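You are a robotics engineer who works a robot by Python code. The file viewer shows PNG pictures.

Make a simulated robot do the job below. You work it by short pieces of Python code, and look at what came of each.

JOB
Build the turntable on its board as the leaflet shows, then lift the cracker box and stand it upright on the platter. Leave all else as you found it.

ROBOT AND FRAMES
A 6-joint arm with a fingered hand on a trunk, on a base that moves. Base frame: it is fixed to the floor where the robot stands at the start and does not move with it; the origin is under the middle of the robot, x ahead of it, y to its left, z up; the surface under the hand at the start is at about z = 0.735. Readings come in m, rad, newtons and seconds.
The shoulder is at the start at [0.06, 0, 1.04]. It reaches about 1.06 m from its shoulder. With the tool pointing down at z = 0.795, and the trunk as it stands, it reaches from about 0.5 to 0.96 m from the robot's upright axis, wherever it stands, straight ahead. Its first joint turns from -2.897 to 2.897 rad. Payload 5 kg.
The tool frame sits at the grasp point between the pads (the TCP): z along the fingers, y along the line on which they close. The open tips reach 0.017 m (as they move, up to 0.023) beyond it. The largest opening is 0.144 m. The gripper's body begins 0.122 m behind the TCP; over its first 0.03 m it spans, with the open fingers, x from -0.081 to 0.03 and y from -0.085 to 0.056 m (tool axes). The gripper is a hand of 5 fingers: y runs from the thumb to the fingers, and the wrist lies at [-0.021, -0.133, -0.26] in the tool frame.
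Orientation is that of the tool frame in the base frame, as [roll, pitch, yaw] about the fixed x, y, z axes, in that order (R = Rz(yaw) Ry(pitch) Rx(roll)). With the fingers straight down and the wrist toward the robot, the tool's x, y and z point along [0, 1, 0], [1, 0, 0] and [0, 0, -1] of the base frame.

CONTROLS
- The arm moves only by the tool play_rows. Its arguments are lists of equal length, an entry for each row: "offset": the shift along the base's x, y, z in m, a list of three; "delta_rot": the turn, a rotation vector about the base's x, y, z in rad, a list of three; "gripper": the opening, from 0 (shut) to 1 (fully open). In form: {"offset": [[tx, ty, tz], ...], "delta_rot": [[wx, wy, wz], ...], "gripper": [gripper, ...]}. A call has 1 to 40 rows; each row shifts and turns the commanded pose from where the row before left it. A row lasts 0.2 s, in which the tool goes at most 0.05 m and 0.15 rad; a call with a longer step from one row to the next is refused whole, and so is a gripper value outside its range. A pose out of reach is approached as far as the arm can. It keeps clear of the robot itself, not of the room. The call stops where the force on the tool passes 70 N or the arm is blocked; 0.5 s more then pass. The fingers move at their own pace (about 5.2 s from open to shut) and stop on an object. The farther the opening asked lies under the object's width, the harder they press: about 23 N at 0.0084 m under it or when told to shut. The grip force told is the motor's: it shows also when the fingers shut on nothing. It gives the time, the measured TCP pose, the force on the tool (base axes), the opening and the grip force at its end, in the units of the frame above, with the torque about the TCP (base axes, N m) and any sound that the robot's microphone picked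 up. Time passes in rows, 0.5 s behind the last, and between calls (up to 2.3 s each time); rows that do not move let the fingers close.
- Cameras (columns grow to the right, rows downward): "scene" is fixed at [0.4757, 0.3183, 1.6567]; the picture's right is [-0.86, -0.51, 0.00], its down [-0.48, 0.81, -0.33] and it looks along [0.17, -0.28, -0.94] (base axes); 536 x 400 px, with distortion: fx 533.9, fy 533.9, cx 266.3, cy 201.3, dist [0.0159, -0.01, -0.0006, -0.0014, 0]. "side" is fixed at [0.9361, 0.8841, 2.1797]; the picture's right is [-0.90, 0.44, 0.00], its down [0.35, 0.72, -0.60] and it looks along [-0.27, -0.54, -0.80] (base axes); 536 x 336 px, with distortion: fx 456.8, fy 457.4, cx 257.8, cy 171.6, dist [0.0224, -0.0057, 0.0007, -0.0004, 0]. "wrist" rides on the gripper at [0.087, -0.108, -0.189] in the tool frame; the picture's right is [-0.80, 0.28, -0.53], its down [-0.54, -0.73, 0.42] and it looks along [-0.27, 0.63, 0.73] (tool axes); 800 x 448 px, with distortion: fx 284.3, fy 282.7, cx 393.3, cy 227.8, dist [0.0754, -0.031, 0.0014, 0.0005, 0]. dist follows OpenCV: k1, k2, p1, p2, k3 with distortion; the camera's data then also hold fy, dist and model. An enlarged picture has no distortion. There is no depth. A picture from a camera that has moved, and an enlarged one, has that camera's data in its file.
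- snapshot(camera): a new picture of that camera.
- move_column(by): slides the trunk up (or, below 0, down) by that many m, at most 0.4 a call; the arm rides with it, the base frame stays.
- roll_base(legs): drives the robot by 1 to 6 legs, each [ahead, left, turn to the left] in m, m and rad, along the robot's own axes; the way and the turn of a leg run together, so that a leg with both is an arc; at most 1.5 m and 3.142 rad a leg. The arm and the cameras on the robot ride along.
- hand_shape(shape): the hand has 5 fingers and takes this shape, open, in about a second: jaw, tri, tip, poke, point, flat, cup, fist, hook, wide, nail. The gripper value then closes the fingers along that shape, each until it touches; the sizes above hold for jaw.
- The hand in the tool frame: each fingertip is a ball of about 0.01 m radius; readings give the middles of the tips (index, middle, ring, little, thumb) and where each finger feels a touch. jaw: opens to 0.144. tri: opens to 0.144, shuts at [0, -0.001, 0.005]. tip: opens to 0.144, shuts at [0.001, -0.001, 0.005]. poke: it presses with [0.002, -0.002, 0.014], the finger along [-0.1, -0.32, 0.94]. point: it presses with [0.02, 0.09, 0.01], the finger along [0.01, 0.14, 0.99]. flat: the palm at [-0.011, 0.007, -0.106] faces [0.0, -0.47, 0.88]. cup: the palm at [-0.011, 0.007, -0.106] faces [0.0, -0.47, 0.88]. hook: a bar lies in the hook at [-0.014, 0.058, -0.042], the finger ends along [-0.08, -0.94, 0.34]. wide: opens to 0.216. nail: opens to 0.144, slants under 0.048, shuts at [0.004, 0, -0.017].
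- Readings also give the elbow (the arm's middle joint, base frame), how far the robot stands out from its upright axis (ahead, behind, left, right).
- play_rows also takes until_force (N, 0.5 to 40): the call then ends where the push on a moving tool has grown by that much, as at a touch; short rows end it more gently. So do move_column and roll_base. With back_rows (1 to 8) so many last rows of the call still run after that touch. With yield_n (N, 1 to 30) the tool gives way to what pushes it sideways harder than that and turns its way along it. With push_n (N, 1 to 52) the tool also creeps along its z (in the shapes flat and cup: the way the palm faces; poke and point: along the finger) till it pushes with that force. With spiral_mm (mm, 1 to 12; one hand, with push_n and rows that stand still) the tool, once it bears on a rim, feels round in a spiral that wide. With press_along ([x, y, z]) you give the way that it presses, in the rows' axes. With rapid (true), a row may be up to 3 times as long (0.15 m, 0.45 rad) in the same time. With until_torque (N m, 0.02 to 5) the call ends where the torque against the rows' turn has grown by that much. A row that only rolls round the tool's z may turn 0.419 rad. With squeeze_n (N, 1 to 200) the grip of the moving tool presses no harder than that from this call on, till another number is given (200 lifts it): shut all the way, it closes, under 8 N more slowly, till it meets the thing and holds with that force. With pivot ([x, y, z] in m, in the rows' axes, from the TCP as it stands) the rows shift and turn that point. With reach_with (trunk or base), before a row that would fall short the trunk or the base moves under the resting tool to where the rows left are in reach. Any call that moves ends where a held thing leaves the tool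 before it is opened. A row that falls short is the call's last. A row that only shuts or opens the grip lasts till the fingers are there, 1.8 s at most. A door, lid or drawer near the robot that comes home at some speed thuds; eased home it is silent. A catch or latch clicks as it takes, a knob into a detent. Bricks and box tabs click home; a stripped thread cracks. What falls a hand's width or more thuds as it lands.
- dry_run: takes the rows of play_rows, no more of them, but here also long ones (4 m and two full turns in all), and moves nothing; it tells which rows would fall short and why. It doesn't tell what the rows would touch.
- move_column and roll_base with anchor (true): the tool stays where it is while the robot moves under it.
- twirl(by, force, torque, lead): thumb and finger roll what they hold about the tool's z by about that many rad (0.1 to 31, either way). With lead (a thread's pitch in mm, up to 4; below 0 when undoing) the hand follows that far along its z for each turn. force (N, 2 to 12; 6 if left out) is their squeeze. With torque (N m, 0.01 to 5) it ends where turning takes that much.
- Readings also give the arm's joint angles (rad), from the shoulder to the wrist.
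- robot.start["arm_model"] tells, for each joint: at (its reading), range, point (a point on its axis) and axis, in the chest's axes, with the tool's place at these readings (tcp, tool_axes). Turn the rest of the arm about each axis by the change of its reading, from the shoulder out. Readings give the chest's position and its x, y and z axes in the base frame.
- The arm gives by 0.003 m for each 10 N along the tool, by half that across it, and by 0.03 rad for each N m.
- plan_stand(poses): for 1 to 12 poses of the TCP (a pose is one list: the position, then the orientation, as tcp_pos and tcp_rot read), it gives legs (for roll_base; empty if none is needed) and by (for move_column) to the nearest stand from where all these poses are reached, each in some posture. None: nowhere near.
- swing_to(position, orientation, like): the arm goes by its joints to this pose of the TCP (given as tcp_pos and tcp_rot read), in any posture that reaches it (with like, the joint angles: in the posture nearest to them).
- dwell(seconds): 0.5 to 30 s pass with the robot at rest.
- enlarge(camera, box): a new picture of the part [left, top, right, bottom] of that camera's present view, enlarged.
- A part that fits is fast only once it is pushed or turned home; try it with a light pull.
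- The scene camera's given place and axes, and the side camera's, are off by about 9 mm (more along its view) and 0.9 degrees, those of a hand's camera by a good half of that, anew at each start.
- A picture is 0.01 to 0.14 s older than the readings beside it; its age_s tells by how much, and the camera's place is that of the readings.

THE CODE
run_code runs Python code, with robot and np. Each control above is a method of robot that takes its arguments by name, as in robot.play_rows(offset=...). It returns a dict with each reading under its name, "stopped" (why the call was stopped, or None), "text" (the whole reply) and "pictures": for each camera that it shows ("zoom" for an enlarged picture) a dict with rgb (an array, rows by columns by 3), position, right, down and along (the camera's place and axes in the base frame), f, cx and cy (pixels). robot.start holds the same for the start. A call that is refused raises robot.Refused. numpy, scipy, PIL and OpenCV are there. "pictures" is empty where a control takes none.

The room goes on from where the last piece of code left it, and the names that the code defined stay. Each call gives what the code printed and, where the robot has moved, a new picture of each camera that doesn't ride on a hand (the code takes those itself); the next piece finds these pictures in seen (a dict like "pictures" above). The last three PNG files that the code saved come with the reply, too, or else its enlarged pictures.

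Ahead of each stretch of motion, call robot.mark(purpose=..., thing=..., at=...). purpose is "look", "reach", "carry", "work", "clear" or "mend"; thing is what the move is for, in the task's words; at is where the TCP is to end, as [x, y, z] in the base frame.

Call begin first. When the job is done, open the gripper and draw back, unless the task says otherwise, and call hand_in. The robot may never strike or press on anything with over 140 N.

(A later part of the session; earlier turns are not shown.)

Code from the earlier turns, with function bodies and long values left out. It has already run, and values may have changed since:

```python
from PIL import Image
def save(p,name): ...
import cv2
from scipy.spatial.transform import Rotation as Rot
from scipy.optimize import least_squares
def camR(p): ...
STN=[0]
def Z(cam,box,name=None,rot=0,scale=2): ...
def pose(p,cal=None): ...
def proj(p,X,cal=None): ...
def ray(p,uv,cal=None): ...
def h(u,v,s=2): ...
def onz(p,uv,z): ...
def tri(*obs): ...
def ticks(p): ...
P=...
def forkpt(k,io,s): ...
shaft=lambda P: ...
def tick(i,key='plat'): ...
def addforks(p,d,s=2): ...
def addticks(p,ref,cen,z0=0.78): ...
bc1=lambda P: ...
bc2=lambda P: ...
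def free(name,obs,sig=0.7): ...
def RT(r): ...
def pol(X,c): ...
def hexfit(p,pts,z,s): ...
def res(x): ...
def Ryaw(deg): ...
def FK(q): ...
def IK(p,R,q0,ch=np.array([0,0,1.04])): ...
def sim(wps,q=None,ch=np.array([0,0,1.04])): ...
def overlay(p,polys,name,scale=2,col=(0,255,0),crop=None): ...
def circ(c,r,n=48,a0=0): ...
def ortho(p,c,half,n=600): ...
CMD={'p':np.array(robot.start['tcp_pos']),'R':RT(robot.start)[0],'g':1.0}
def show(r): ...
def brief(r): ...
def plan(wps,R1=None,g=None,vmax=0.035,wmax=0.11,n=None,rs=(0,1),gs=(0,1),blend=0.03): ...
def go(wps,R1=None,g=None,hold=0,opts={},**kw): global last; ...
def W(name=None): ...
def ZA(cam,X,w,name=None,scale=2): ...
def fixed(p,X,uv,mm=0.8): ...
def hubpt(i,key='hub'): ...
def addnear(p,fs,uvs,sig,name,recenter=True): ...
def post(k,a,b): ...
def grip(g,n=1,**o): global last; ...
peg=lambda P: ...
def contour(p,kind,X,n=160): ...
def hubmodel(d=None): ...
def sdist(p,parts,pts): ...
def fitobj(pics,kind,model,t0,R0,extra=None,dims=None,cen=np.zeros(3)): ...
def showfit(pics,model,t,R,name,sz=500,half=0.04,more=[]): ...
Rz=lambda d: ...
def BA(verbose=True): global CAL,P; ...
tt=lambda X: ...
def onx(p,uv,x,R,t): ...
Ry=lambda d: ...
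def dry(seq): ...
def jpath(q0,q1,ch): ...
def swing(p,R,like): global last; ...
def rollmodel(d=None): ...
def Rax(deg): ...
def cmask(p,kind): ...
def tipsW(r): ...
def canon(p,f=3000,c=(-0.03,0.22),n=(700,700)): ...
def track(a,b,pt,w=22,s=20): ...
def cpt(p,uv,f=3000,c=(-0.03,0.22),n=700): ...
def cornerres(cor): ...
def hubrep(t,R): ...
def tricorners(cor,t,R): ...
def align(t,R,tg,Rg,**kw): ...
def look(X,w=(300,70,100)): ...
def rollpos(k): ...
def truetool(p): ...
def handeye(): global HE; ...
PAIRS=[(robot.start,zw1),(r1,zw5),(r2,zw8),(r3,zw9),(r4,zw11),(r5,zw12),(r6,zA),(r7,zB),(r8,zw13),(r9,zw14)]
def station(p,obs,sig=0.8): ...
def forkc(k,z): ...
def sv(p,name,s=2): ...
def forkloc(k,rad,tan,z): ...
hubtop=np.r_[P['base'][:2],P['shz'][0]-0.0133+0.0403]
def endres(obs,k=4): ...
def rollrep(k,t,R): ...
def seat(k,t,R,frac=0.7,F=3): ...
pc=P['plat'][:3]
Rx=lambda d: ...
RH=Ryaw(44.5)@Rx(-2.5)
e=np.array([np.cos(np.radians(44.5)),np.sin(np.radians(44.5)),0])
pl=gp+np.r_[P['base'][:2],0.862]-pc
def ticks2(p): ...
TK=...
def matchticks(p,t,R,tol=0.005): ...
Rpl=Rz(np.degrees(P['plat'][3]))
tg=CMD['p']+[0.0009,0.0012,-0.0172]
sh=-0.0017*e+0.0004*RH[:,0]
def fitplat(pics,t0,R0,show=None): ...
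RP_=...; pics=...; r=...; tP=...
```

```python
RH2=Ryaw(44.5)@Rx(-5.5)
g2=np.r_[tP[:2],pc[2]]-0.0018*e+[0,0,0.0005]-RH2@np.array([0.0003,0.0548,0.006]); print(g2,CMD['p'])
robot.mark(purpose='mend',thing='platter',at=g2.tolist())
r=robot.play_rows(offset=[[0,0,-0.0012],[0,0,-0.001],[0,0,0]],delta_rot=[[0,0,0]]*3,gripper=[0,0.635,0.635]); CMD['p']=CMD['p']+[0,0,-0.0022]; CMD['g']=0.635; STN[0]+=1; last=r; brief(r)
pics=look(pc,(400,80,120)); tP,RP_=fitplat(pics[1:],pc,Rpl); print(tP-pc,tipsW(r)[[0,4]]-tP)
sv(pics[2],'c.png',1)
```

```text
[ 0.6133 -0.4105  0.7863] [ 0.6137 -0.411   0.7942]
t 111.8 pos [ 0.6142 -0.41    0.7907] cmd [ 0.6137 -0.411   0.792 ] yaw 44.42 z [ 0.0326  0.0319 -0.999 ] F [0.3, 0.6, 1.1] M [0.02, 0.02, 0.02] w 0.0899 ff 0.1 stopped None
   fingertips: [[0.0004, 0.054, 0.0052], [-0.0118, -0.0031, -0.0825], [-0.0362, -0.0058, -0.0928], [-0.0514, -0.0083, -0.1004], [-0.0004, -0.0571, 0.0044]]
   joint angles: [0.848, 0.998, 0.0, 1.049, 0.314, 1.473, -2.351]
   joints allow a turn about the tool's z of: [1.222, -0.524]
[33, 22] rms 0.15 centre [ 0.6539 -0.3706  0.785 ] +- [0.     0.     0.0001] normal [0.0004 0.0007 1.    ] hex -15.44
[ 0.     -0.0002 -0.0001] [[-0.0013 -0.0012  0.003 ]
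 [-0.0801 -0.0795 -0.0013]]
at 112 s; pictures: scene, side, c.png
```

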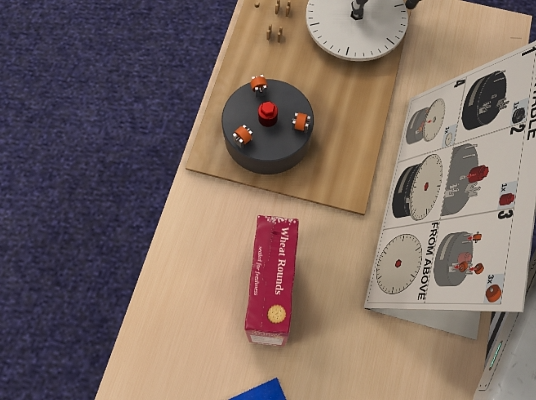

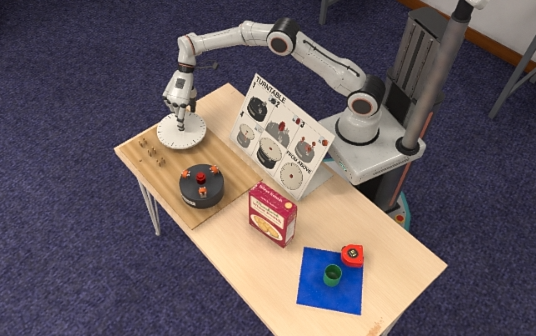

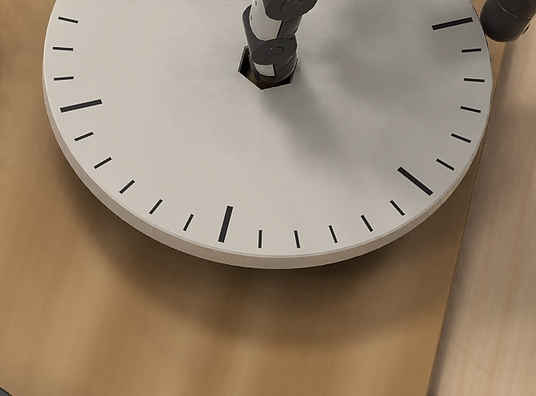

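```python
CMD['p']=np.array([0.6138,-0.4105,0.7914])
it=np.array([0.0003,0.054,0.0056])
def pivot(Rn,tp_,shift): return CMD['p']+(CMD['R']-Rn)@tp_+np.array(shift)
RH2=Ryaw(44.5)@Rx(-5.5)
r=go([pivot(RH2,it,[0,0,-0.0036])],RH2,n=5)
print(tipsW(r)[[0,4]]-tP)
r=grip(0.0,3,squeeze_n=11)
pics=look(pc,(400,80,120)); tP,RP_=fitplat(pics[1:],pc,Rpl); print(tP-pc,tipsW(r)[[0,4]]-tP)
zz=look(pc,(135,45,55)); 
def trio(zz,name):
    Image.fromarray(np.hstack([cv2.resize(z['rgb'][:,(z['rgb'].shape[1]-z['rgb'].shape[0])//2:][:,:z['rgb'].shape[0]],(530,530),interpolation=cv2.INTER_CUBIC) for z in zz])).save(name)
trio(zz,'a.png')
```

```text
t 113.0 pos [ 0.6124 -0.4093  0.7882] cmd [ 0.6137 -0.4106  0.785 ] yaw 44.53 z [ 0.0666  0.0655 -0.9956] F [-0.5, -0.3, -0.3] M [0.0, -0.06, -0.02] w 0.0919 ff 0.1 stopped None
   fingertips: [[-0.0001, 0.0561, 0.0046], [-0.0118, -0.0048, -0.0676], [-0.0359, -0.0101, -0.0793], [-0.0504, -0.0116, -0.0876], [-0.0007, -0.0586, 0.0038]]
   joint angles: [0.866, 1.018, 0.0, 1.044, 0.349, 1.496, -2.398]
   joints allow a turn about the tool's z of: [1.222, -0.524]
[[-0.0013  0.0007  0.0039]
 [-0.0824 -0.0799 -0.006 ]]
t 114.7 pos [ 0.6125 -0.4093  0.7882] cmd [ 0.6137 -0.4106  0.785 ] yaw 44.4 z [ 0.071   0.0724 -0.9948] F [1.5, 1.0, 2.3] M [0.1, -0.11, 0.0] w 0.0829 ff 10.9 stopped None
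   mean force: [0.65, 0.35, 2.02]
   fingertips: [[0.0, 0.0528, 0.0048], [-0.0119, -0.0046, -0.0823], [-0.0345, -0.009, -0.0921], [-0.0527, -0.0072, -0.1], [0.0, -0.0518, 0.0039]]
   touch: [[0.0011, 0.0491, 0.0098], -, -, -, [-0.0009, -0.043, 0.0051]]
   joint angles: [0.869, 1.021, 0.0, 1.04, 0.353, 1.503, -2.402]
   joints allow a turn about the tool's z of: [1.222, -0.524]
[33, 22] rms 0.16 centre [ 0.6541 -0.3703  0.785 ] +- [0.     0.     0.0001] normal [0.0003 0.0005 1.    ] hex -15.43
[ 0.0002  0.0002 -0.0001] [[-0.0038 -0.0019  0.0038]
 [-0.0782 -0.0748 -0.0059]]
at 115 s; pictures: scene, side, a.png
```

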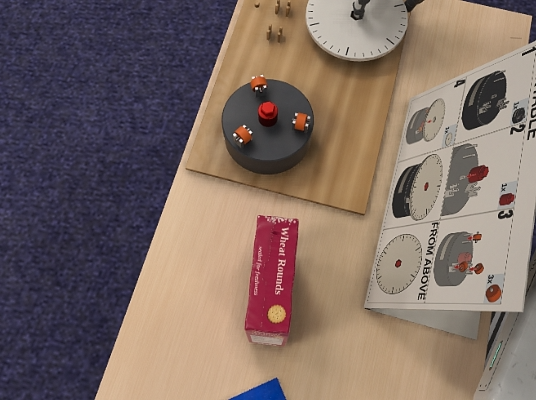

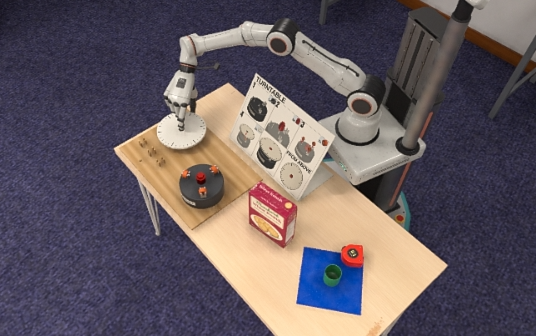

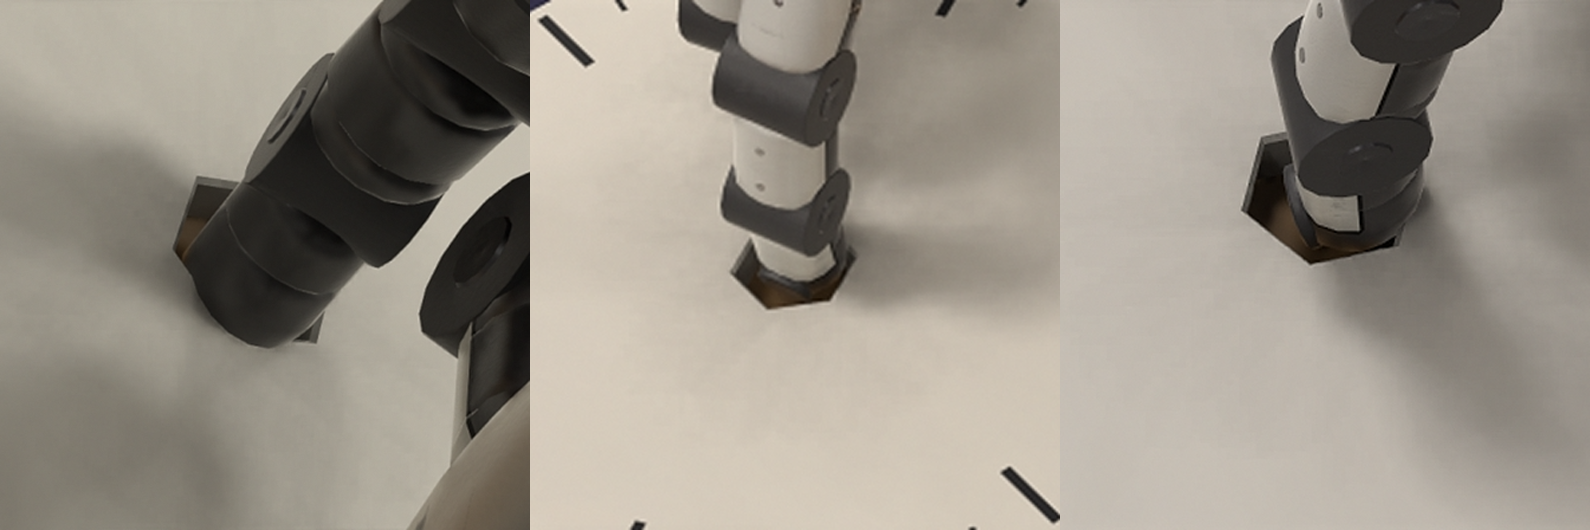

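```python
print(last['text'])
for q in ([0.848,0.981,0,1.047,0.304,1.491,-2.344],[0.848,1.0,0.0,1.049,0.316,1.471,-2.353],[0.852,1.002,0.0,1.047,0.318,1.473,-2.356],[0.852,0.991,0.0,1.054,0.319,1.478,-2.358],[0.848,0.998,0.0,1.049,0.314,1.473,-2.351],[0.866,1.018,0.0,1.044,0.349,1.496,-2.398],last['joint angles']):
    a,b,_=FK(np.array(q)); print(a+last['chest position'],b[:,1])
m=matchticks(pics[0],tP,RP_); station(pics[0],[(tP+RP_@TK[i],uv*2+.5) for i,uv in m],0.3)
Rt,t=truetool(pics[0]); print(t,Rt[:,1],(t+np.array(last['fingertips'])@Rt.T)[[0,4]]-tP)
```

```text
time_s: 114.7
tcp_pos: [0.6125, -0.4093, 0.7882]
tcp_rot: [3.04, -0.002, 2.346]
ft_force: [1.5, 1.0, 2.3]
mean force: [0.65, 0.35, 2.02]
moment: [0.1, -0.11, 0.0]
grip_width: 0.0829
finger_force: 10.9
shape: tip
fingertips: [[0.0, 0.0528, 0.0048], [-0.0119, -0.0046, -0.0823], [-0.0345, -0.009, -0.0921], [-0.0527, -0.0072, -0.1], [0.0, -0.0518, 0.0039]]
touch: [[0.0011, 0.0491, 0.0098], -, -, -, [-0.0009, -0.043, 0.0051]]
joint angles: [0.869, 1.021, 0.0, 1.04, 0.353, 1.503, -2.402]
elbow: [0.2679, -0.246, 1.1929]
joints allow a turn about the tool's z of: [1.222, -0.524]
trunk travel left (down, up): [-0.449, 0.141]
robot x, y, heading: [-0.0014, -0.0026, 0.0]
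stands out: [0.69, 0.319, 0.319, 0.599]
chest position: [0.0011, -0.0009, 1.0396]
chest axes: [[1.0, 0.0, -0.0011], [0.0, 1.0, 0.0011], [0.0011, -0.0011, 1.0]]
[ 0.6139 -0.4094  0.8048] [0.7142 0.6983 0.0484]
[ 0.6138 -0.4095  0.7906] [0.7132 0.6993 0.048 ]
[ 0.6128 -0.4114  0.7904] [0.7149 0.6973 0.051 ]
[ 0.6129 -0.41    0.796 ] [0.714  0.6981 0.0547]
[ 0.6136 -0.4095  0.792 ] [0.7137 0.6988 0.0473]
[ 0.6126 -0.4101  0.7868] [0.7103 0.6977 0.0934]
[ 0.6127 -0.4105  0.7875] [0.7111 0.6958 0.1013]
station res [-0.1 -0.3 -0.  -0.3 -0.9 -0.1  0.5  0.4  0.  -0.2  0.2  0.4  0.  -0.2  0.8  0.6  0.6  0.1 -0.  -0.3 -0.2  0.3  0.5  0.2 -0.2  0.5 -0.1  0.6 -1.2  0.3 -0.3
  0.9  1.  -3.5 -0.1  0.7  0.3  0.9  1.  -0.5  1.3 -0.6]
[ 0.6137 -0.411   0.7861] [0.7116 0.6951 0.1017] [[-0.0025 -0.0037  0.0017]
 [-0.077  -0.0764 -0.008 ]]
at 115 s; pictures: none, as the robot has not moved
```

```python
def tc(z,u,v):
    H,Wd=z['rgb'].shape[:2]; k=H/530; return np.array([(u+.5)*k-.5+(Wd-H)//2,(v+.5)*k-.5])
D,er=tri((zz[0],tc(zz[0],292,116)),(zz[1],tc(zz[1],298,215)),(zz[2],tc(zz[2],304,154))); print(D-tP,er,(D-t)@Rt)
B=onx(zz[0],tc(zz[0],263,272),((D-t)@Rt)[0]-0.0115,Rt,t); print(B,t+Rt@B-tP)
print('nail side',onx(zz[1],tc(zz[1],278,299),0.0045,Rt,t))
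```

```text
[-0.0067  0.01    0.0224] [np.float64(0.44), np.float64(0.82), np.float64(0.44)] [ 0.0127  0.0614 -0.0151]
[0.0012 0.0519 0.0024] [-0.0042 -0.0036  0.004 ]
nail side [0.0045 0.0588 0.0152]
at 115 s; pictures: none, as the robot has not moved
```

```python
CMD['p']=np.array([0.6137,-0.4108,0.7858])
it=np.array([0.0003,0.0525,0.005])
RH3=Ryaw(44.5)@Rx(-6.7)
r=go([pivot(RH3,it,[0,0,-0.0045])],RH3,n=5,hold=2,opts=dict(squeeze_n=4))
def state(t0=None,R0_=None,name='a.png'):
    global pics,tP,RP_,zz
    t0=tP if t0 is None else t0
    pics=look(t0,(400,80,130)); tP,RP_=fitplat(pics[1:],t0,RP_ if R0_ is None else R0_)
    m=matchticks(pics[0],tP,RP_)
    import io,contextlib
    with contextlib.redirect_stdout(io.StringIO()): station(pics[0],[(tP+RP_@TK[i],uv*2+.5) for i,uv in m],0.3)
    Rt,t=truetool(pics[0]); n=RP_[:,2]; e1=Rt[:,1]-n*(n@Rt[:,1]); e1/=np.linalg.norm(e1); B=np.array([e1,np.cross(n,e1),n]).T
    print('tool',t,'pitch',round(np.degrees(Rt[2,1]),2),'tips in platter (along,side,up) mm',np.round(((t+np.array(last['fingertips'])@Rt.T)[[0,4]]-tP)@B*1000,1).tolist())
    if name: zz=look(tP,(135,45,55)); trio(zz,name)
    return Rt,t
state()
```

```text
t 116.4 pos [ 0.6128 -0.4113  0.7845] cmd [ 0.6137 -0.4108  0.7802] yaw 44.27 z [ 0.0883  0.0917 -0.9919] F [-0.8, 0.0, 8.9] M [0.36, -0.3, -0.01] w 0.0827 ff 4.1 stopped None
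   mean force: [-1.68, -0.92, 8.76]
   fingertips: [[0.0, 0.0528, 0.0048], [-0.012, -0.0043, -0.0789], [-0.0361, -0.0066, -0.0895], [-0.052, -0.0089, -0.0971], [-0.0003, -0.0532, 0.0043]]
   touch: [[0.0028, 0.0539, 0.0133], -, -, -, [-0.0008, -0.0446, 0.0029]]
   joint angles: [0.878, 1.035, 0.0, 1.033, 0.374, 1.517, -2.424]
   joints allow a turn about the tool's z of: [1.396, -0.524]
[33, 22] rms 0.15 centre [ 0.654  -0.3704  0.7849] +- [0.     0.     0.0001] normal [0.0004 0.0005 1.    ] hex -15.21
tool [ 0.6143 -0.4108  0.7844] pitch 7.61 tips in platter (along,side,up) mm [[-3.6, -1.1, 1.7], [-108.7, -1.4, -12.0]]
at 116 s; pictures: scene, side, a.png
```

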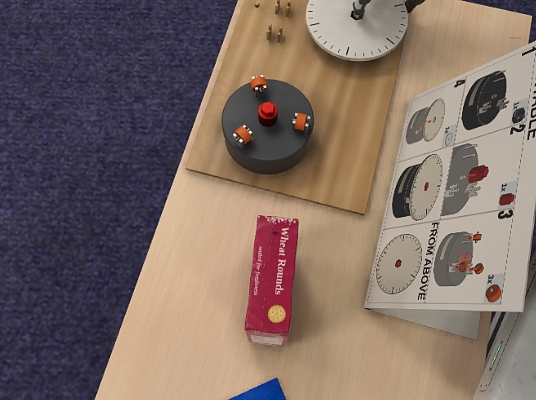

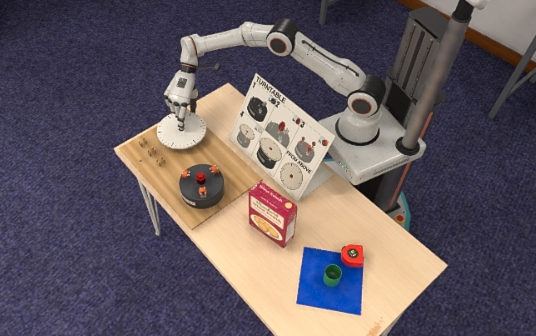

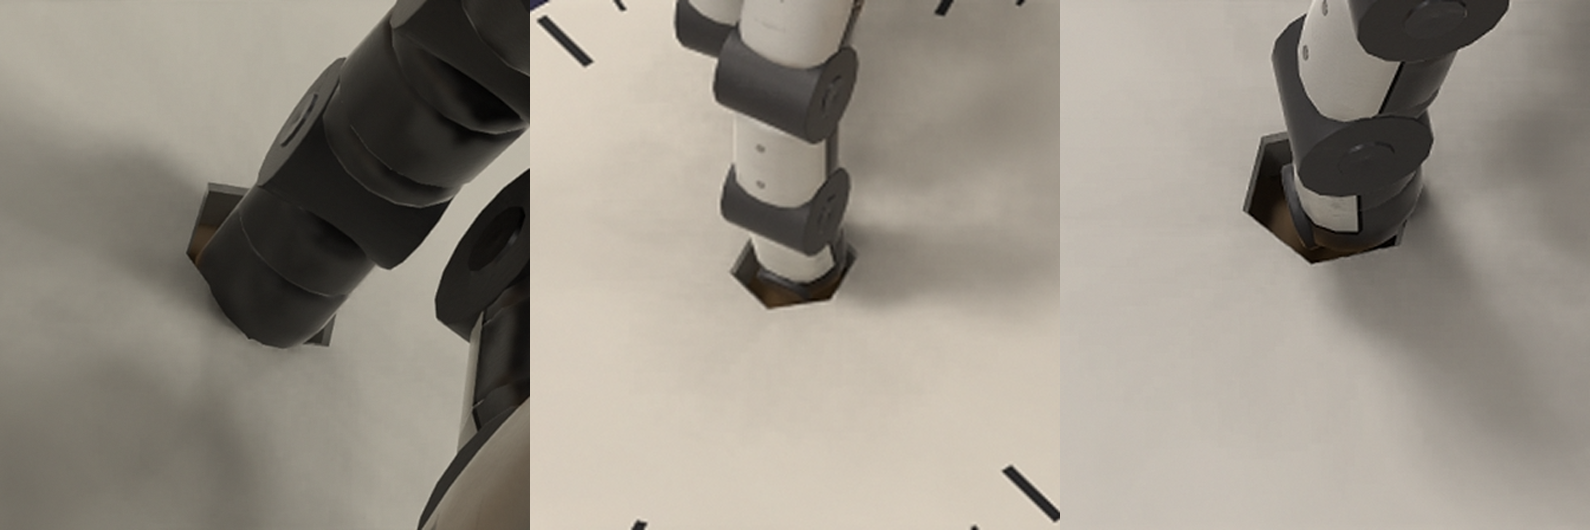

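```python
RH4=Ryaw(44.5)@Rx(0.3)
tg=pivot(RH4,it,[0,0,0])
robot.mark(purpose='mend',thing='platter',at=tg.tolist())
r=go([tg],RH4,n=8,hold=2,opts=dict(squeeze_n=7))
state(tP+[0,0,0.003]); print(tP-pc)
```

```text
t 118.6 pos [ 0.614  -0.4093  0.79  ] cmd [ 0.6139 -0.4106  0.7866] yaw 44.58 z [ 0.0112  0.018  -0.9998] F [-0.5, 1.6, 8.7] M [0.52, -0.44, 0.04] w 0.0827 ff 6.5 stopped None
   mean force: [-0.21, 1.13, 8.68]
   fingertips: [[0.0, 0.0528, 0.0048], [-0.011, -0.0034, -0.0827], [-0.0358, -0.0058, -0.0928], [-0.0524, -0.0083, -0.1004], [0.0016, -0.0529, 0.0039]]
   touch: [[0.0018, 0.0521, 0.0117], -, -, -, [-0.0011, -0.0444, 0.0044]]
   joint angles: [0.836, 1.002, 0.0, 1.035, 0.286, 1.47, -2.325]
   joints allow a turn about the tool's z of: [1.222, -0.524]
[32, 21] rms 0.14 centre [ 0.6551 -0.3697  0.7884] +- [0.     0.     0.0001] normal [0.0616 0.0326 0.9976] hex -15.32
tool [ 0.615  -0.4099  0.7907] pitch 1.18 tips in platter (along,side,up) mm [[-3.8, -0.7, -1.6], [-109.2, 1.0, -10.0]]
[0.0012 0.0008 0.0033]
at 119 s; pictures: scene, side, a.png
```

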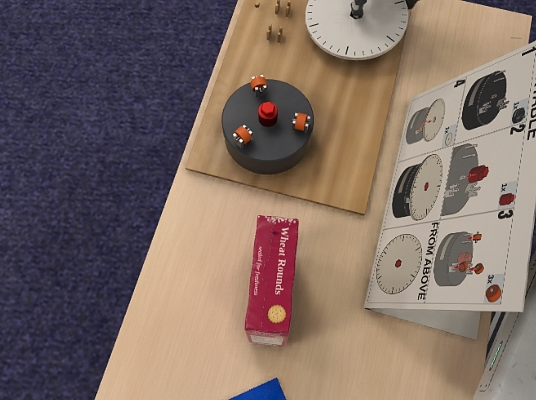

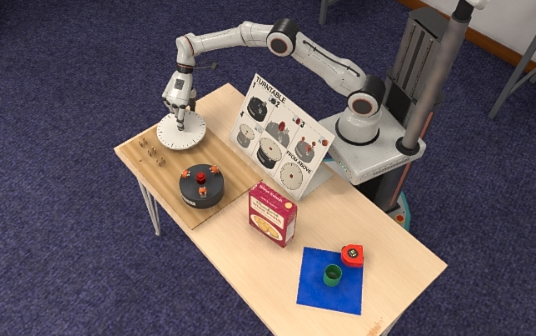

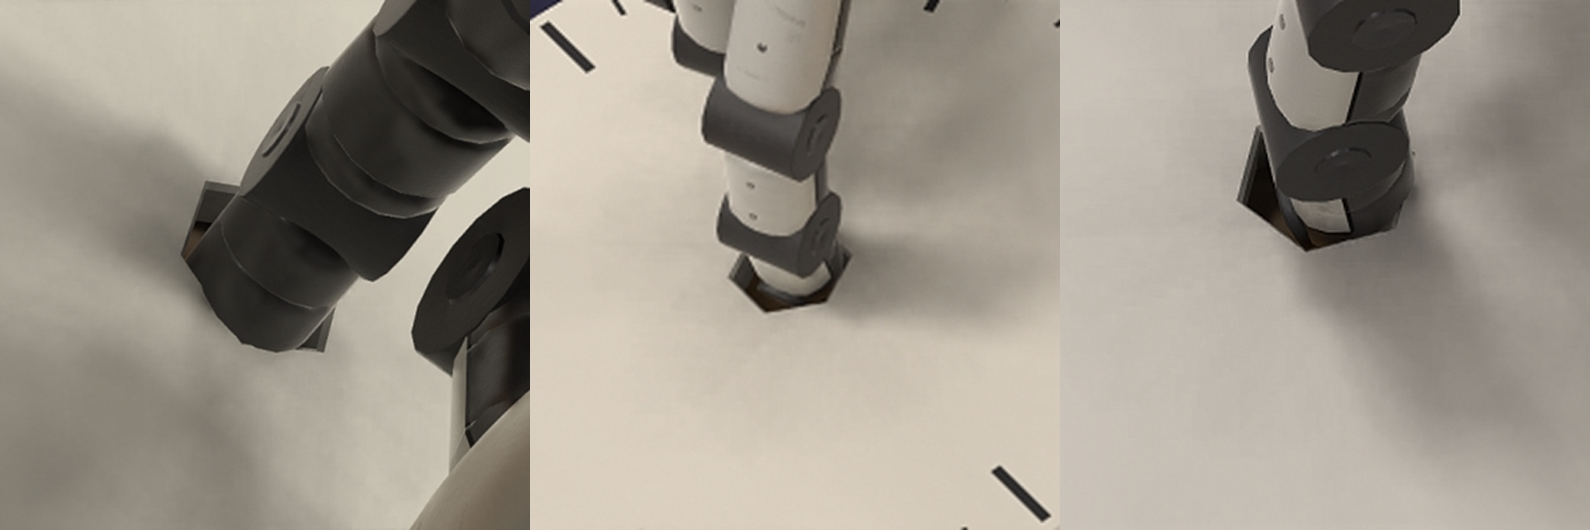

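```python
RH5=Ryaw(44.5)@Rx(3.5)
r=go([pivot(RH5,it,[0,0,0])],RH5,n=5)
state(tP+[0,0,0.0015],name=None); print(tP-pc)
r=grip(0.0,3,squeeze_n=18)
Rt,t=state(name=None); print(tP-pc)
```

```text
t 119.9 pos [ 0.615  -0.4084  0.7939] cmd [ 0.6142 -0.4104  0.7896] yaw 44.31 z [-0.0268 -0.022  -0.9994] F [1.0, 0.9, 10.0] M [0.56, -0.51, 0.04] w 0.0828 ff 6.9 stopped None
   fingertips: [[0.0, 0.0528, 0.0048], [-0.011, -0.0034, -0.0827], [-0.0358, -0.0058, -0.0928], [-0.0524, -0.0083, -0.1004], [-0.0003, -0.052, 0.0031]]
   touch: [[0.0024, 0.0522, 0.0115], -, -, -, [-0.0019, -0.0431, 0.0039]]
   joint angles: [0.817, 0.979, 0.0, 1.051, 0.25, 1.436, -2.272]
   joints allow a turn about the tool's z of: [1.047, -0.524]
[32, 21] rms 0.14 centre [ 0.6556 -0.3693  0.7899] +- [0.     0.     0.0001] normal [0.0913 0.0484 0.9946] hex -15.18
tool [ 0.615  -0.4096  0.7937] pitch -1.82 tips in platter (along,side,up) mm [[-4.3, -0.6, -3.2], [-109.0, -0.9, -8.5]]
[0.0017 0.0011 0.0049]
t 120.6 pos [ 0.6151 -0.4082  0.7941] cmd [ 0.6142 -0.4104  0.7896] yaw 44.31 z [-0.0268 -0.022  -0.9994] F [0.6, 1.6, 9.1] M [0.62, -0.53, 0.05] w 0.0811 ff 18.6 stopped None
   mean force: [0.81, 1.97, 9.03]
   fingertips: [[0.0, 0.0528, 0.0048], [-0.011, -0.0034, -0.0827], [-0.0358, -0.0058, -0.0928], [-0.0527, -0.0087, -0.1001], [0.0, -0.0516, 0.0052]]
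   touch: [[0.0006, 0.0499, 0.0086], -, -, -, [-0.0011, -0.0428, 0.0041]]
   joint angles: [0.817, 0.977, 0.0, 1.051, 0.25, 1.435, -2.274]
   joints allow a turn about the tool's z of: [1.047, -0.524]
[32, 21] rms 0.14 centre [ 0.6562 -0.3686  0.7901] +- [0.     0.     0.0001] normal [0.0955 0.0504 0.9942] hex -15.18
tool [ 0.6151 -0.4093  0.7939] pitch -1.77 tips in platter (along,side,up) mm [[-4.9, -0.6, -3.2], [-109.0, -0.6, -11.2]]
[0.0023 0.0018 0.005 ]
at 121 s; pictures: scene, side, 275_zoom.png, 276_zoom.png, 277_zoom.png
```

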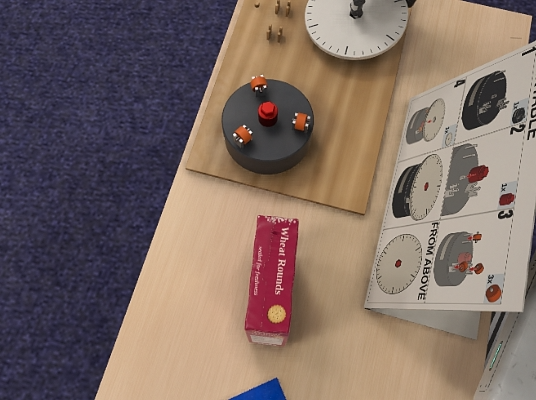

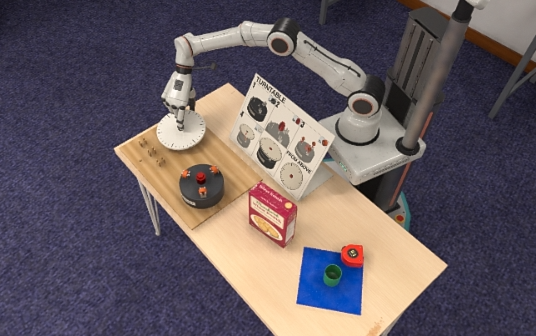

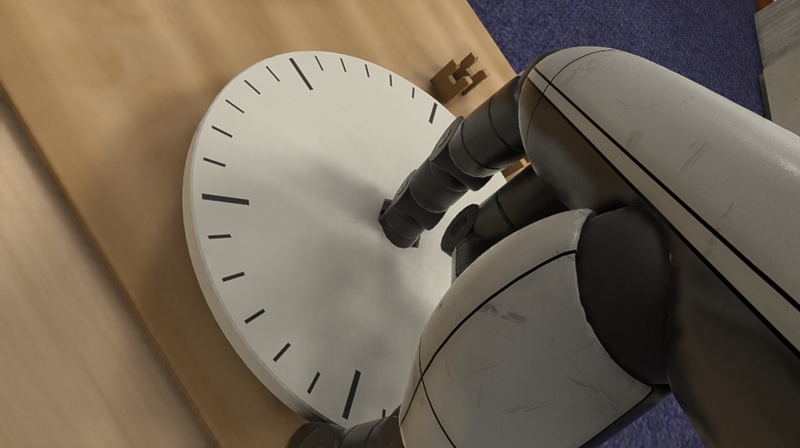

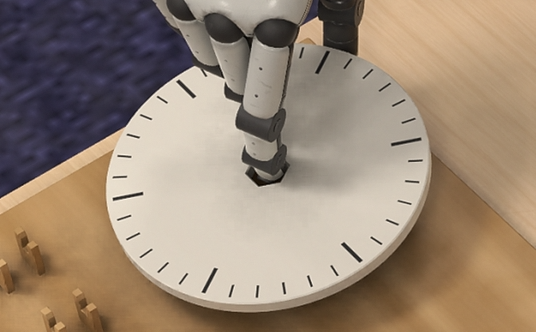

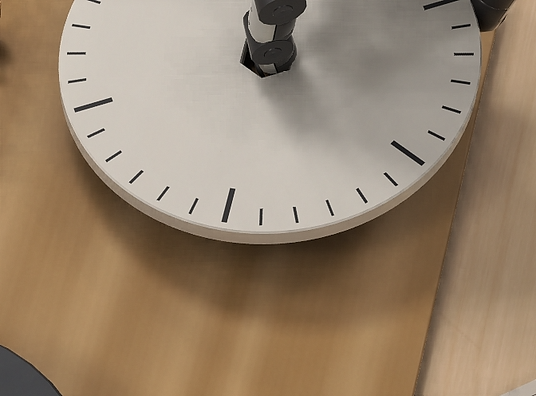

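```python
def Rlev(R,hexdeg=-15.3):
    a=np.degrees(np.arctan2(R[1,0],R[0,0])); return Rz(a-((a-hexdeg+30)%60-30))
dR=Rlev(RP_)@RP_.T; tgt=pc+[0.001,0.001,0.010]
robot.mark(purpose='carry',thing='platter',at=pl.tolist())
r=go([tgt+dR@(t-tP)],dR@Rt,n=6,hold=3)
Rt,t=state(tgt-[0,0,0.0015],Rlev(RP_)); print(tP-pc)
```

```text
t 122.5 pos [ 0.6132 -0.4103  0.7905] cmd [ 0.6137 -0.4101  0.7928] yaw 44.28 z [ 0.0622  0.0243 -0.9978] F [0.0, 0.0, -4.2] M [-0.14, 0.16, 0.01] w 0.081 ff 18.1 stopped None
   mean force: [-0.08, 0.11, -3.57]
   fingertips: [[0.0001, 0.053, 0.0059], [-0.011, -0.0034, -0.0827], [-0.0358, -0.0058, -0.0928], [-0.0527, -0.0087, -0.1001], [-0.0006, -0.052, 0.004]]
   touch: [[0.0005, 0.0452, 0.0047], -, -, -, [-0.0011, -0.044, 0.003]]
   joint angles: [0.855, 0.972, 0.0, 1.1, 0.358, 1.435, -2.384]
   joints allow a turn about the tool's z of: [1.222, -0.524]
[32, 22] rms 0.16 centre [ 0.6542 -0.3699  0.7913] +- [0.     0.0001 0.0001] normal [0.0186 0.0239 0.9995] hex -15.05
tool [ 0.6138 -0.41    0.791 ] pitch 3.68 tips in platter (along,side,up) mm [[-3.6, -0.7, -2.9], [-108.3, -1.4, -10.9]]
[0.0002 0.0006 0.0062]
at 123 s; pictures: scene, side, a.png
```

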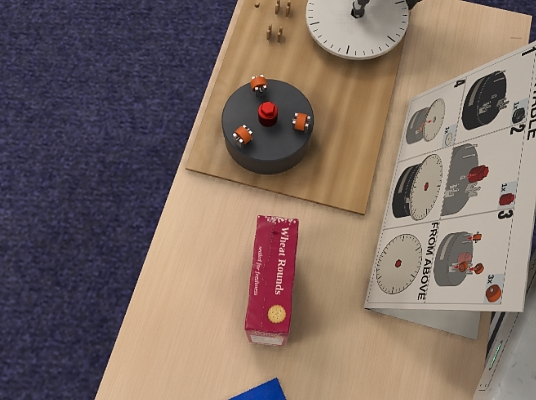

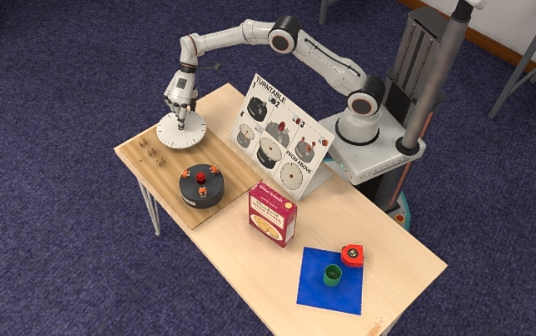

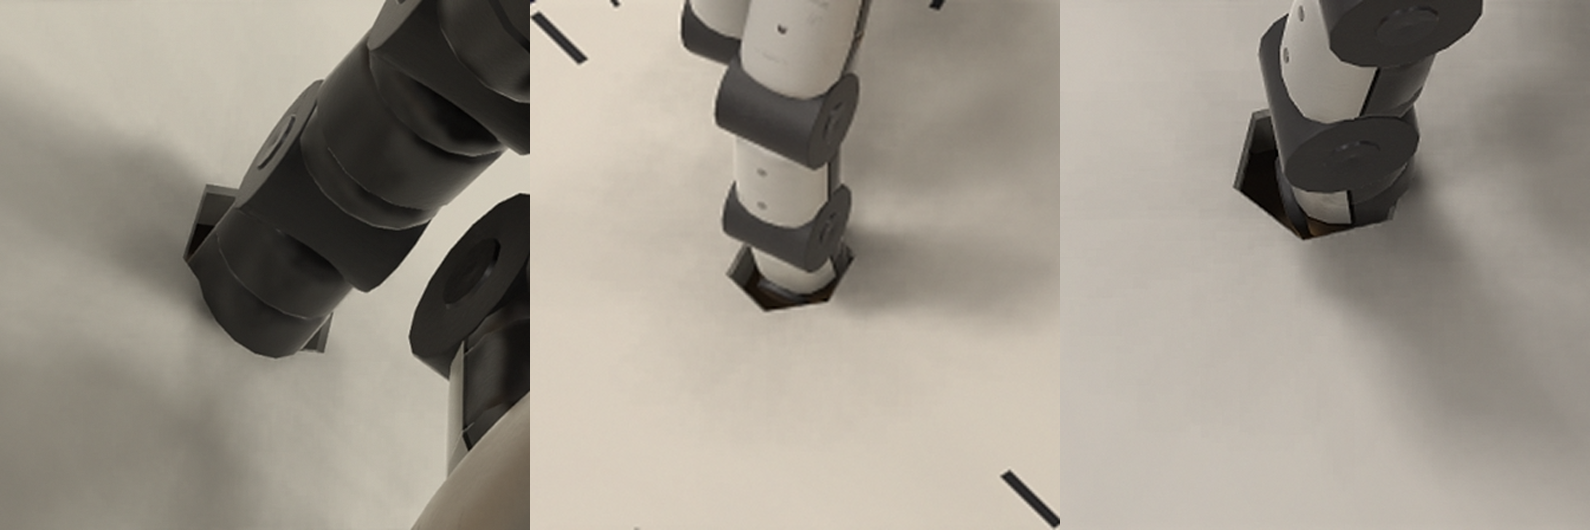

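```python
t_prev=tP.copy()
r=robot.dwell(seconds=1.5); last=r; STN[0]+=1; brief(r)
Rt,t=state(name='a.png'); print((tP-t_prev)*1000)
```

```text
t 124.0 pos [ 0.6132 -0.4102  0.7904] cmd [ 0.6137 -0.4101  0.7928] yaw 44.28 z [ 0.0622  0.0243 -0.9978] F [-1.0, -0.4, -2.5] M [-0.12, 0.17, -0.02] w 0.081 ff 18.2 stopped None
   mean force: [-0.06, -0.12, -3.53]
   fingertips: [[0.0001, 0.053, 0.0059], [-0.011, -0.0034, -0.0827], [-0.0358, -0.0058, -0.0928], [-0.0527, -0.0087, -0.1001], [-0.0006, -0.052, 0.004]]
   touch: [[-0.0003, 0.0445, 0.0048], -, -, -, [-0.0012, -0.0442, 0.0027]]
   joint angles: [0.855, 0.974, 0.0, 1.1, 0.358, 1.435, -2.384]
[32, 22] rms 0.16 centre [ 0.6542 -0.3698  0.7912] +- [0.     0.0001 0.0001] normal [0.0193 0.0233 0.9995] hex -15.04
tool [ 0.6138 -0.41    0.7909] pitch 3.68 tips in platter (along,side,up) mm [[-3.6, -0.7, -2.9], [-108.3, -1.3, -10.9]]
[ 0.0491  0.0681 -0.0874]
at 124 s; pictures: scene, side, a.png
```

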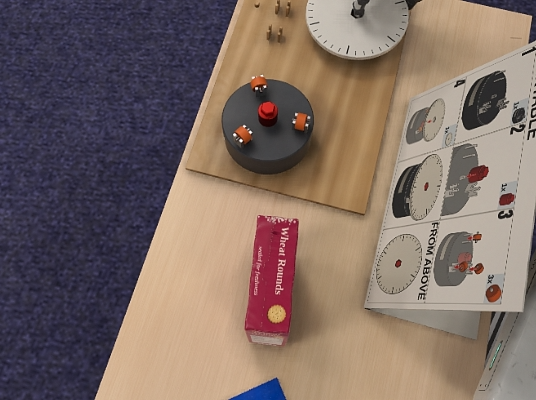

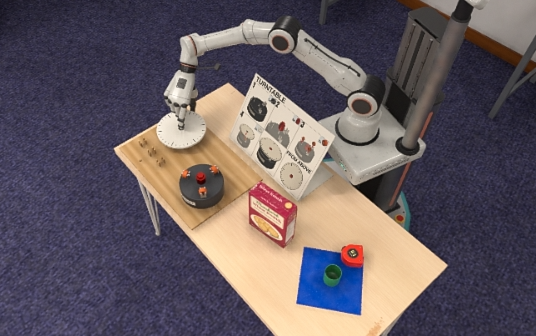

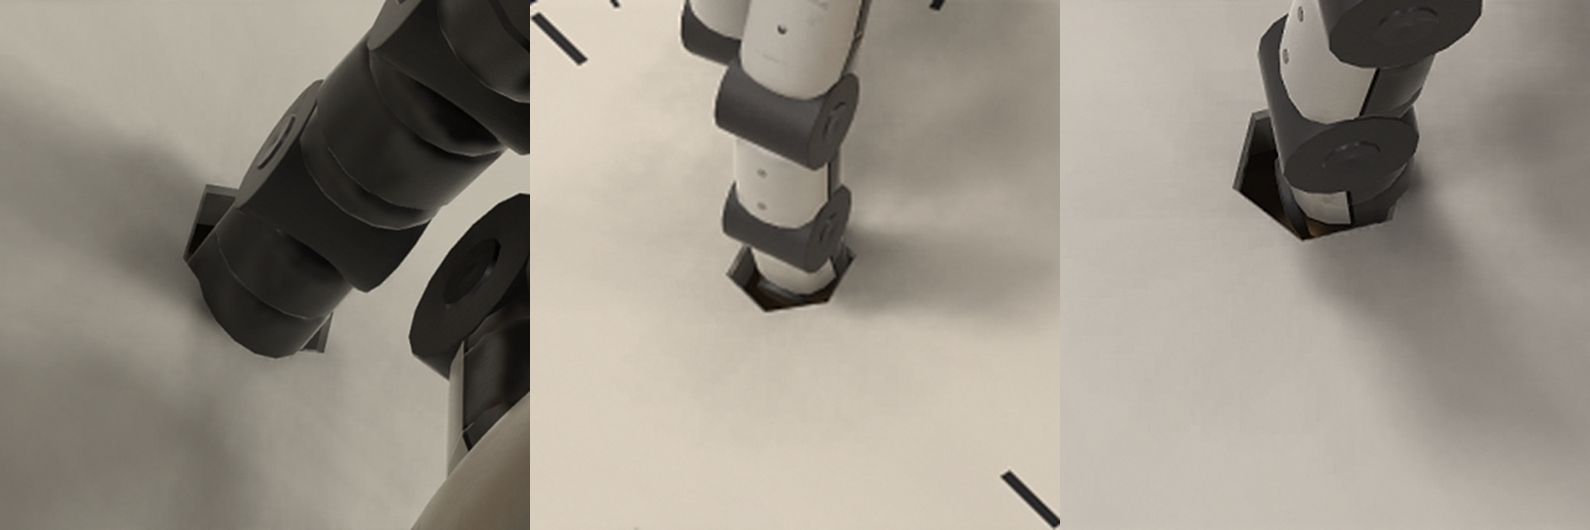

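```python
hb=np.r_[P['base'][:2],0]
zsH=ZA('scene',hubtop,70); zdH=ZA('side',hubtop,55)
tH,RHub=fitobj([zsH,zdH],'red',hubmodel,np.r_[P['base'][:2],0.8115],Rz(-15.5),extra=lambda t,R:np.r_[(t[2]-0.8113)*8000,R[1,2]*150,R[0,2]*150],cen=np.array([0,0,.018])); hubrep(tH,RHub)
ims=[ortho(z,np.r_[P['base'][:2],0.8518],0.016,500) for z in (zsH,zdH)]
for im in ims:
    H=circ([0,0,0],0.011,6,-15.5); cv2.polylines(im,[np.round((np.c_[H[:,0],-H[:,1]]/0.016*249.5+249.5)).astype(np.int32)],True,(0,255,0),1)
Image.fromarray(np.hstack(ims)).save('b.png')
dR=Rlev(RP_)@RP_.T; o=dR@(CMD['p']-tP); p0=CMD['p'].copy()
robot.mark(purpose='carry',thing='platter',at=(hb+[0,0,0.866]+o).tolist())
r=go([p0+[0,0.005,0.035],np.array([0.662,-0.295,0.882])+o,hb+[0,0,0.880]+o],dR@CMD['R'],vmax=0.022,rs=(0,0.3),blend=0.04)
Rt,t=state(hb+[0,0,0.88],Rlev(RP_)); print((tP-hb)*1000)
```

```text
inliers 0.87 rms 0.222 dims []
bottom [ 0.6853 -0.0732  0.8113] off mm [ -0.3113  -0.2534 -13.6063] axis [ 0.0014 -0.002   1.    ] hex -15.31232241995761
t 129.9 pos [ 0.6452 -0.1131  0.8765] cmd [ 0.6449 -0.1131  0.8799] yaw 43.98 z [ 0.0904  0.0537 -0.9945] F [0.8, -0.9, -3.8] M [-0.13, 0.13, 0.01] w 0.0809 ff 17.5 stopped None
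   fingertips: [[0.0, 0.0514, 0.006], [-0.011, -0.0034, -0.0827], [-0.0358, -0.0058, -0.0928], [-0.0527, -0.0087, -0.1001], [-0.0006, -0.052, 0.004]]
   touch: [[-0.0003, 0.0448, 0.0056], -, -, -, [-0.0007, -0.0439, 0.0033]]
   joint angles: [0.454, 0.435, 0.0, 1.794, 0.709, 1.014, -2.15]
   joints allow a turn about the tool's z of: [0.873, -1.047]
[32, 22] rms 0.38 centre [ 0.6858 -0.0727  0.8813] +- [0.     0.0001 0.0001] normal [-0.0076 -0.0091  0.9999] hex -15.32
tool [ 0.6455 -0.1124  0.8788] pitch 5.98 tips in platter (along,side,up) mm [[-4.9, -0.8, -3.0], [-108.0, -1.4, -10.6]]
[  0.1626   0.258  881.2515]
at 130 s; pictures: scene, side, b.png, a.png
```

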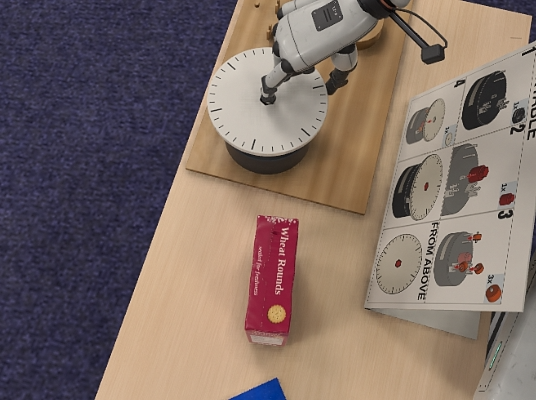

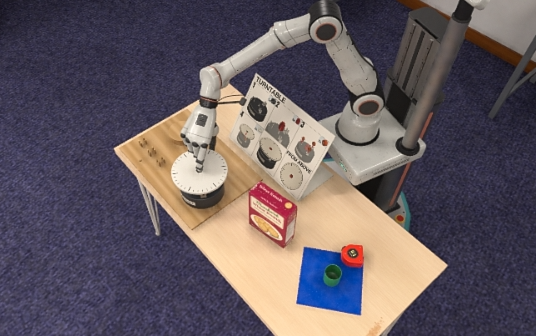

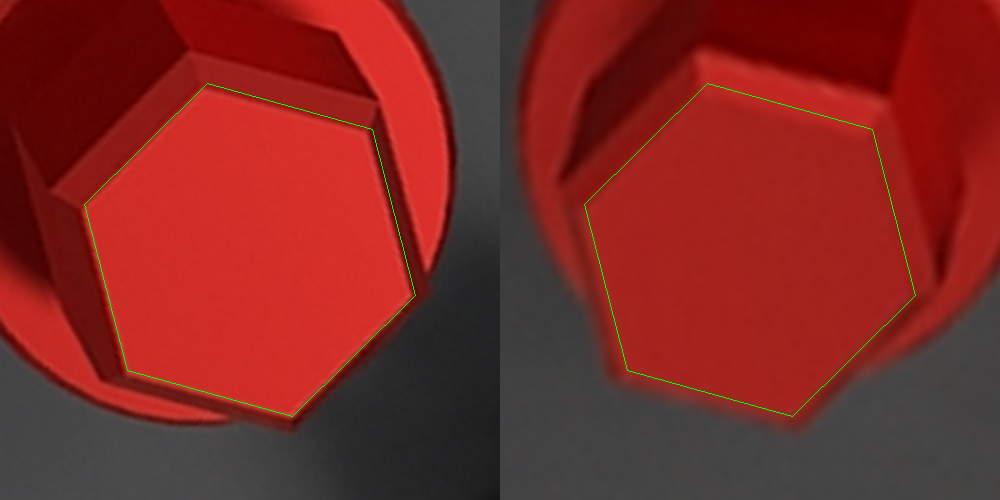

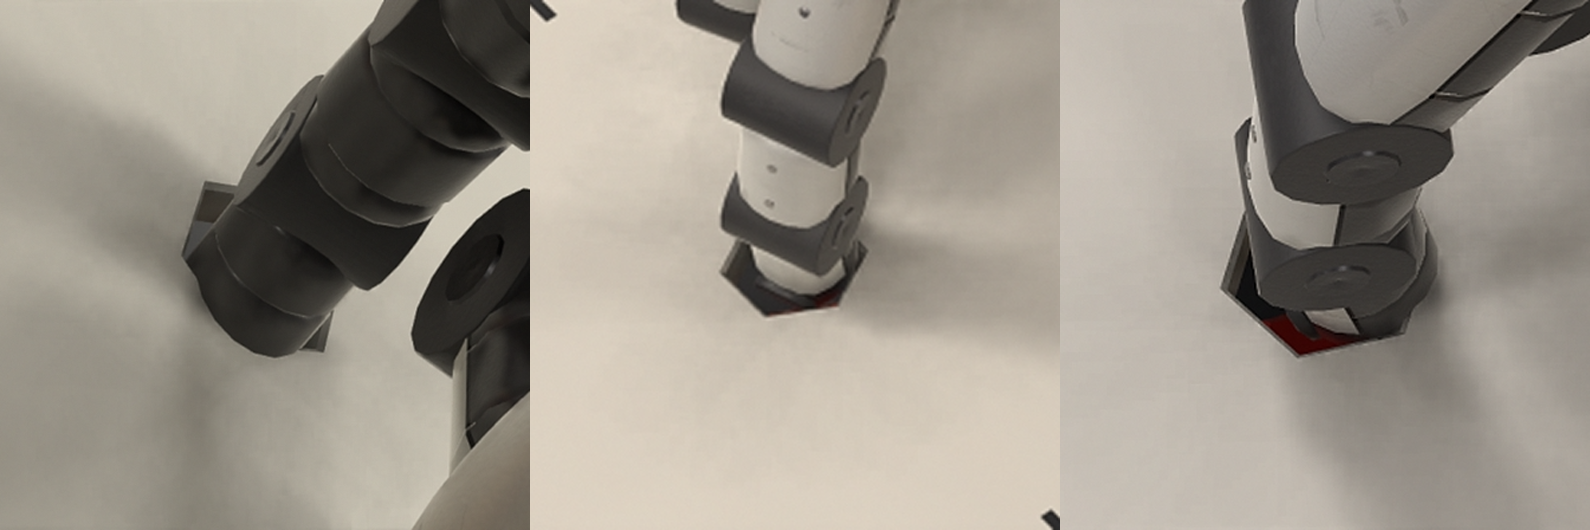

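```python
dR=Rlev(RP_)@RP_.T; o=dR@(CMD['p']-tP)
tg=hb+[-0.0001,-0.0001,0.8625]+0.0003*e+o
robot.mark(purpose='work',thing='platter onto the hub',at=tg.tolist())
r=go([tg],dR@CMD['R'],n=10,rs=(0,0.5),opts=dict(until_force=2.5))
Rt,t=state(hb+[0,0,0.867],Rlev(RP_)); print((tP-hb)*1000)
```

```text
t 132.4 pos [ 0.644  -0.1126  0.8642] cmd [ 0.644  -0.1126  0.8642] yaw 44.12 z [ 0.0902  0.0483 -0.9948] F [-0.6, 0.3, -2.6] M [-0.09, 0.09, 0.04] w 0.0809 ff 17.6 stopped stopped in row 10: the force on the tool changed by as much as was asked; the commanded pose now lies on the row's line, as far along as the tool got
   fingertips: [[0.0, 0.0514, 0.006], [-0.011, -0.0034, -0.0827], [-0.0358, -0.0058, -0.0928], [-0.0527, -0.0087, -0.1001], [-0.0006, -0.052, 0.004]]
   touch: [[-0.0007, 0.0458, 0.0061], -, -, -, [-0.0006, -0.044, 0.0027]]
   joint angles: [0.452, 0.456, 0.0, 1.803, 0.731, 0.99, -2.171]
   joints allow a turn about the tool's z of: [0.873, -1.047]
   stopped in row 10: the force on the tool changed by as much as was asked; the commanded pose now lies on the row's line, as far along as the tool got
[32, 24] rms 0.32 centre [ 0.6861 -0.0728  0.8667] +- [0.     0.0001 0.0001] normal [-0.01   -0.0043  0.9999] hex -15.38
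tool [ 0.6458 -0.1126  0.8643] pitch 5.88 tips in platter (along,side,up) mm [[-4.9, -0.8, -3.1], [-108.1, -1.3, -10.6]]
[  0.4743   0.1188 866.7489]
at 132 s; pictures: scene, side, a.png
```

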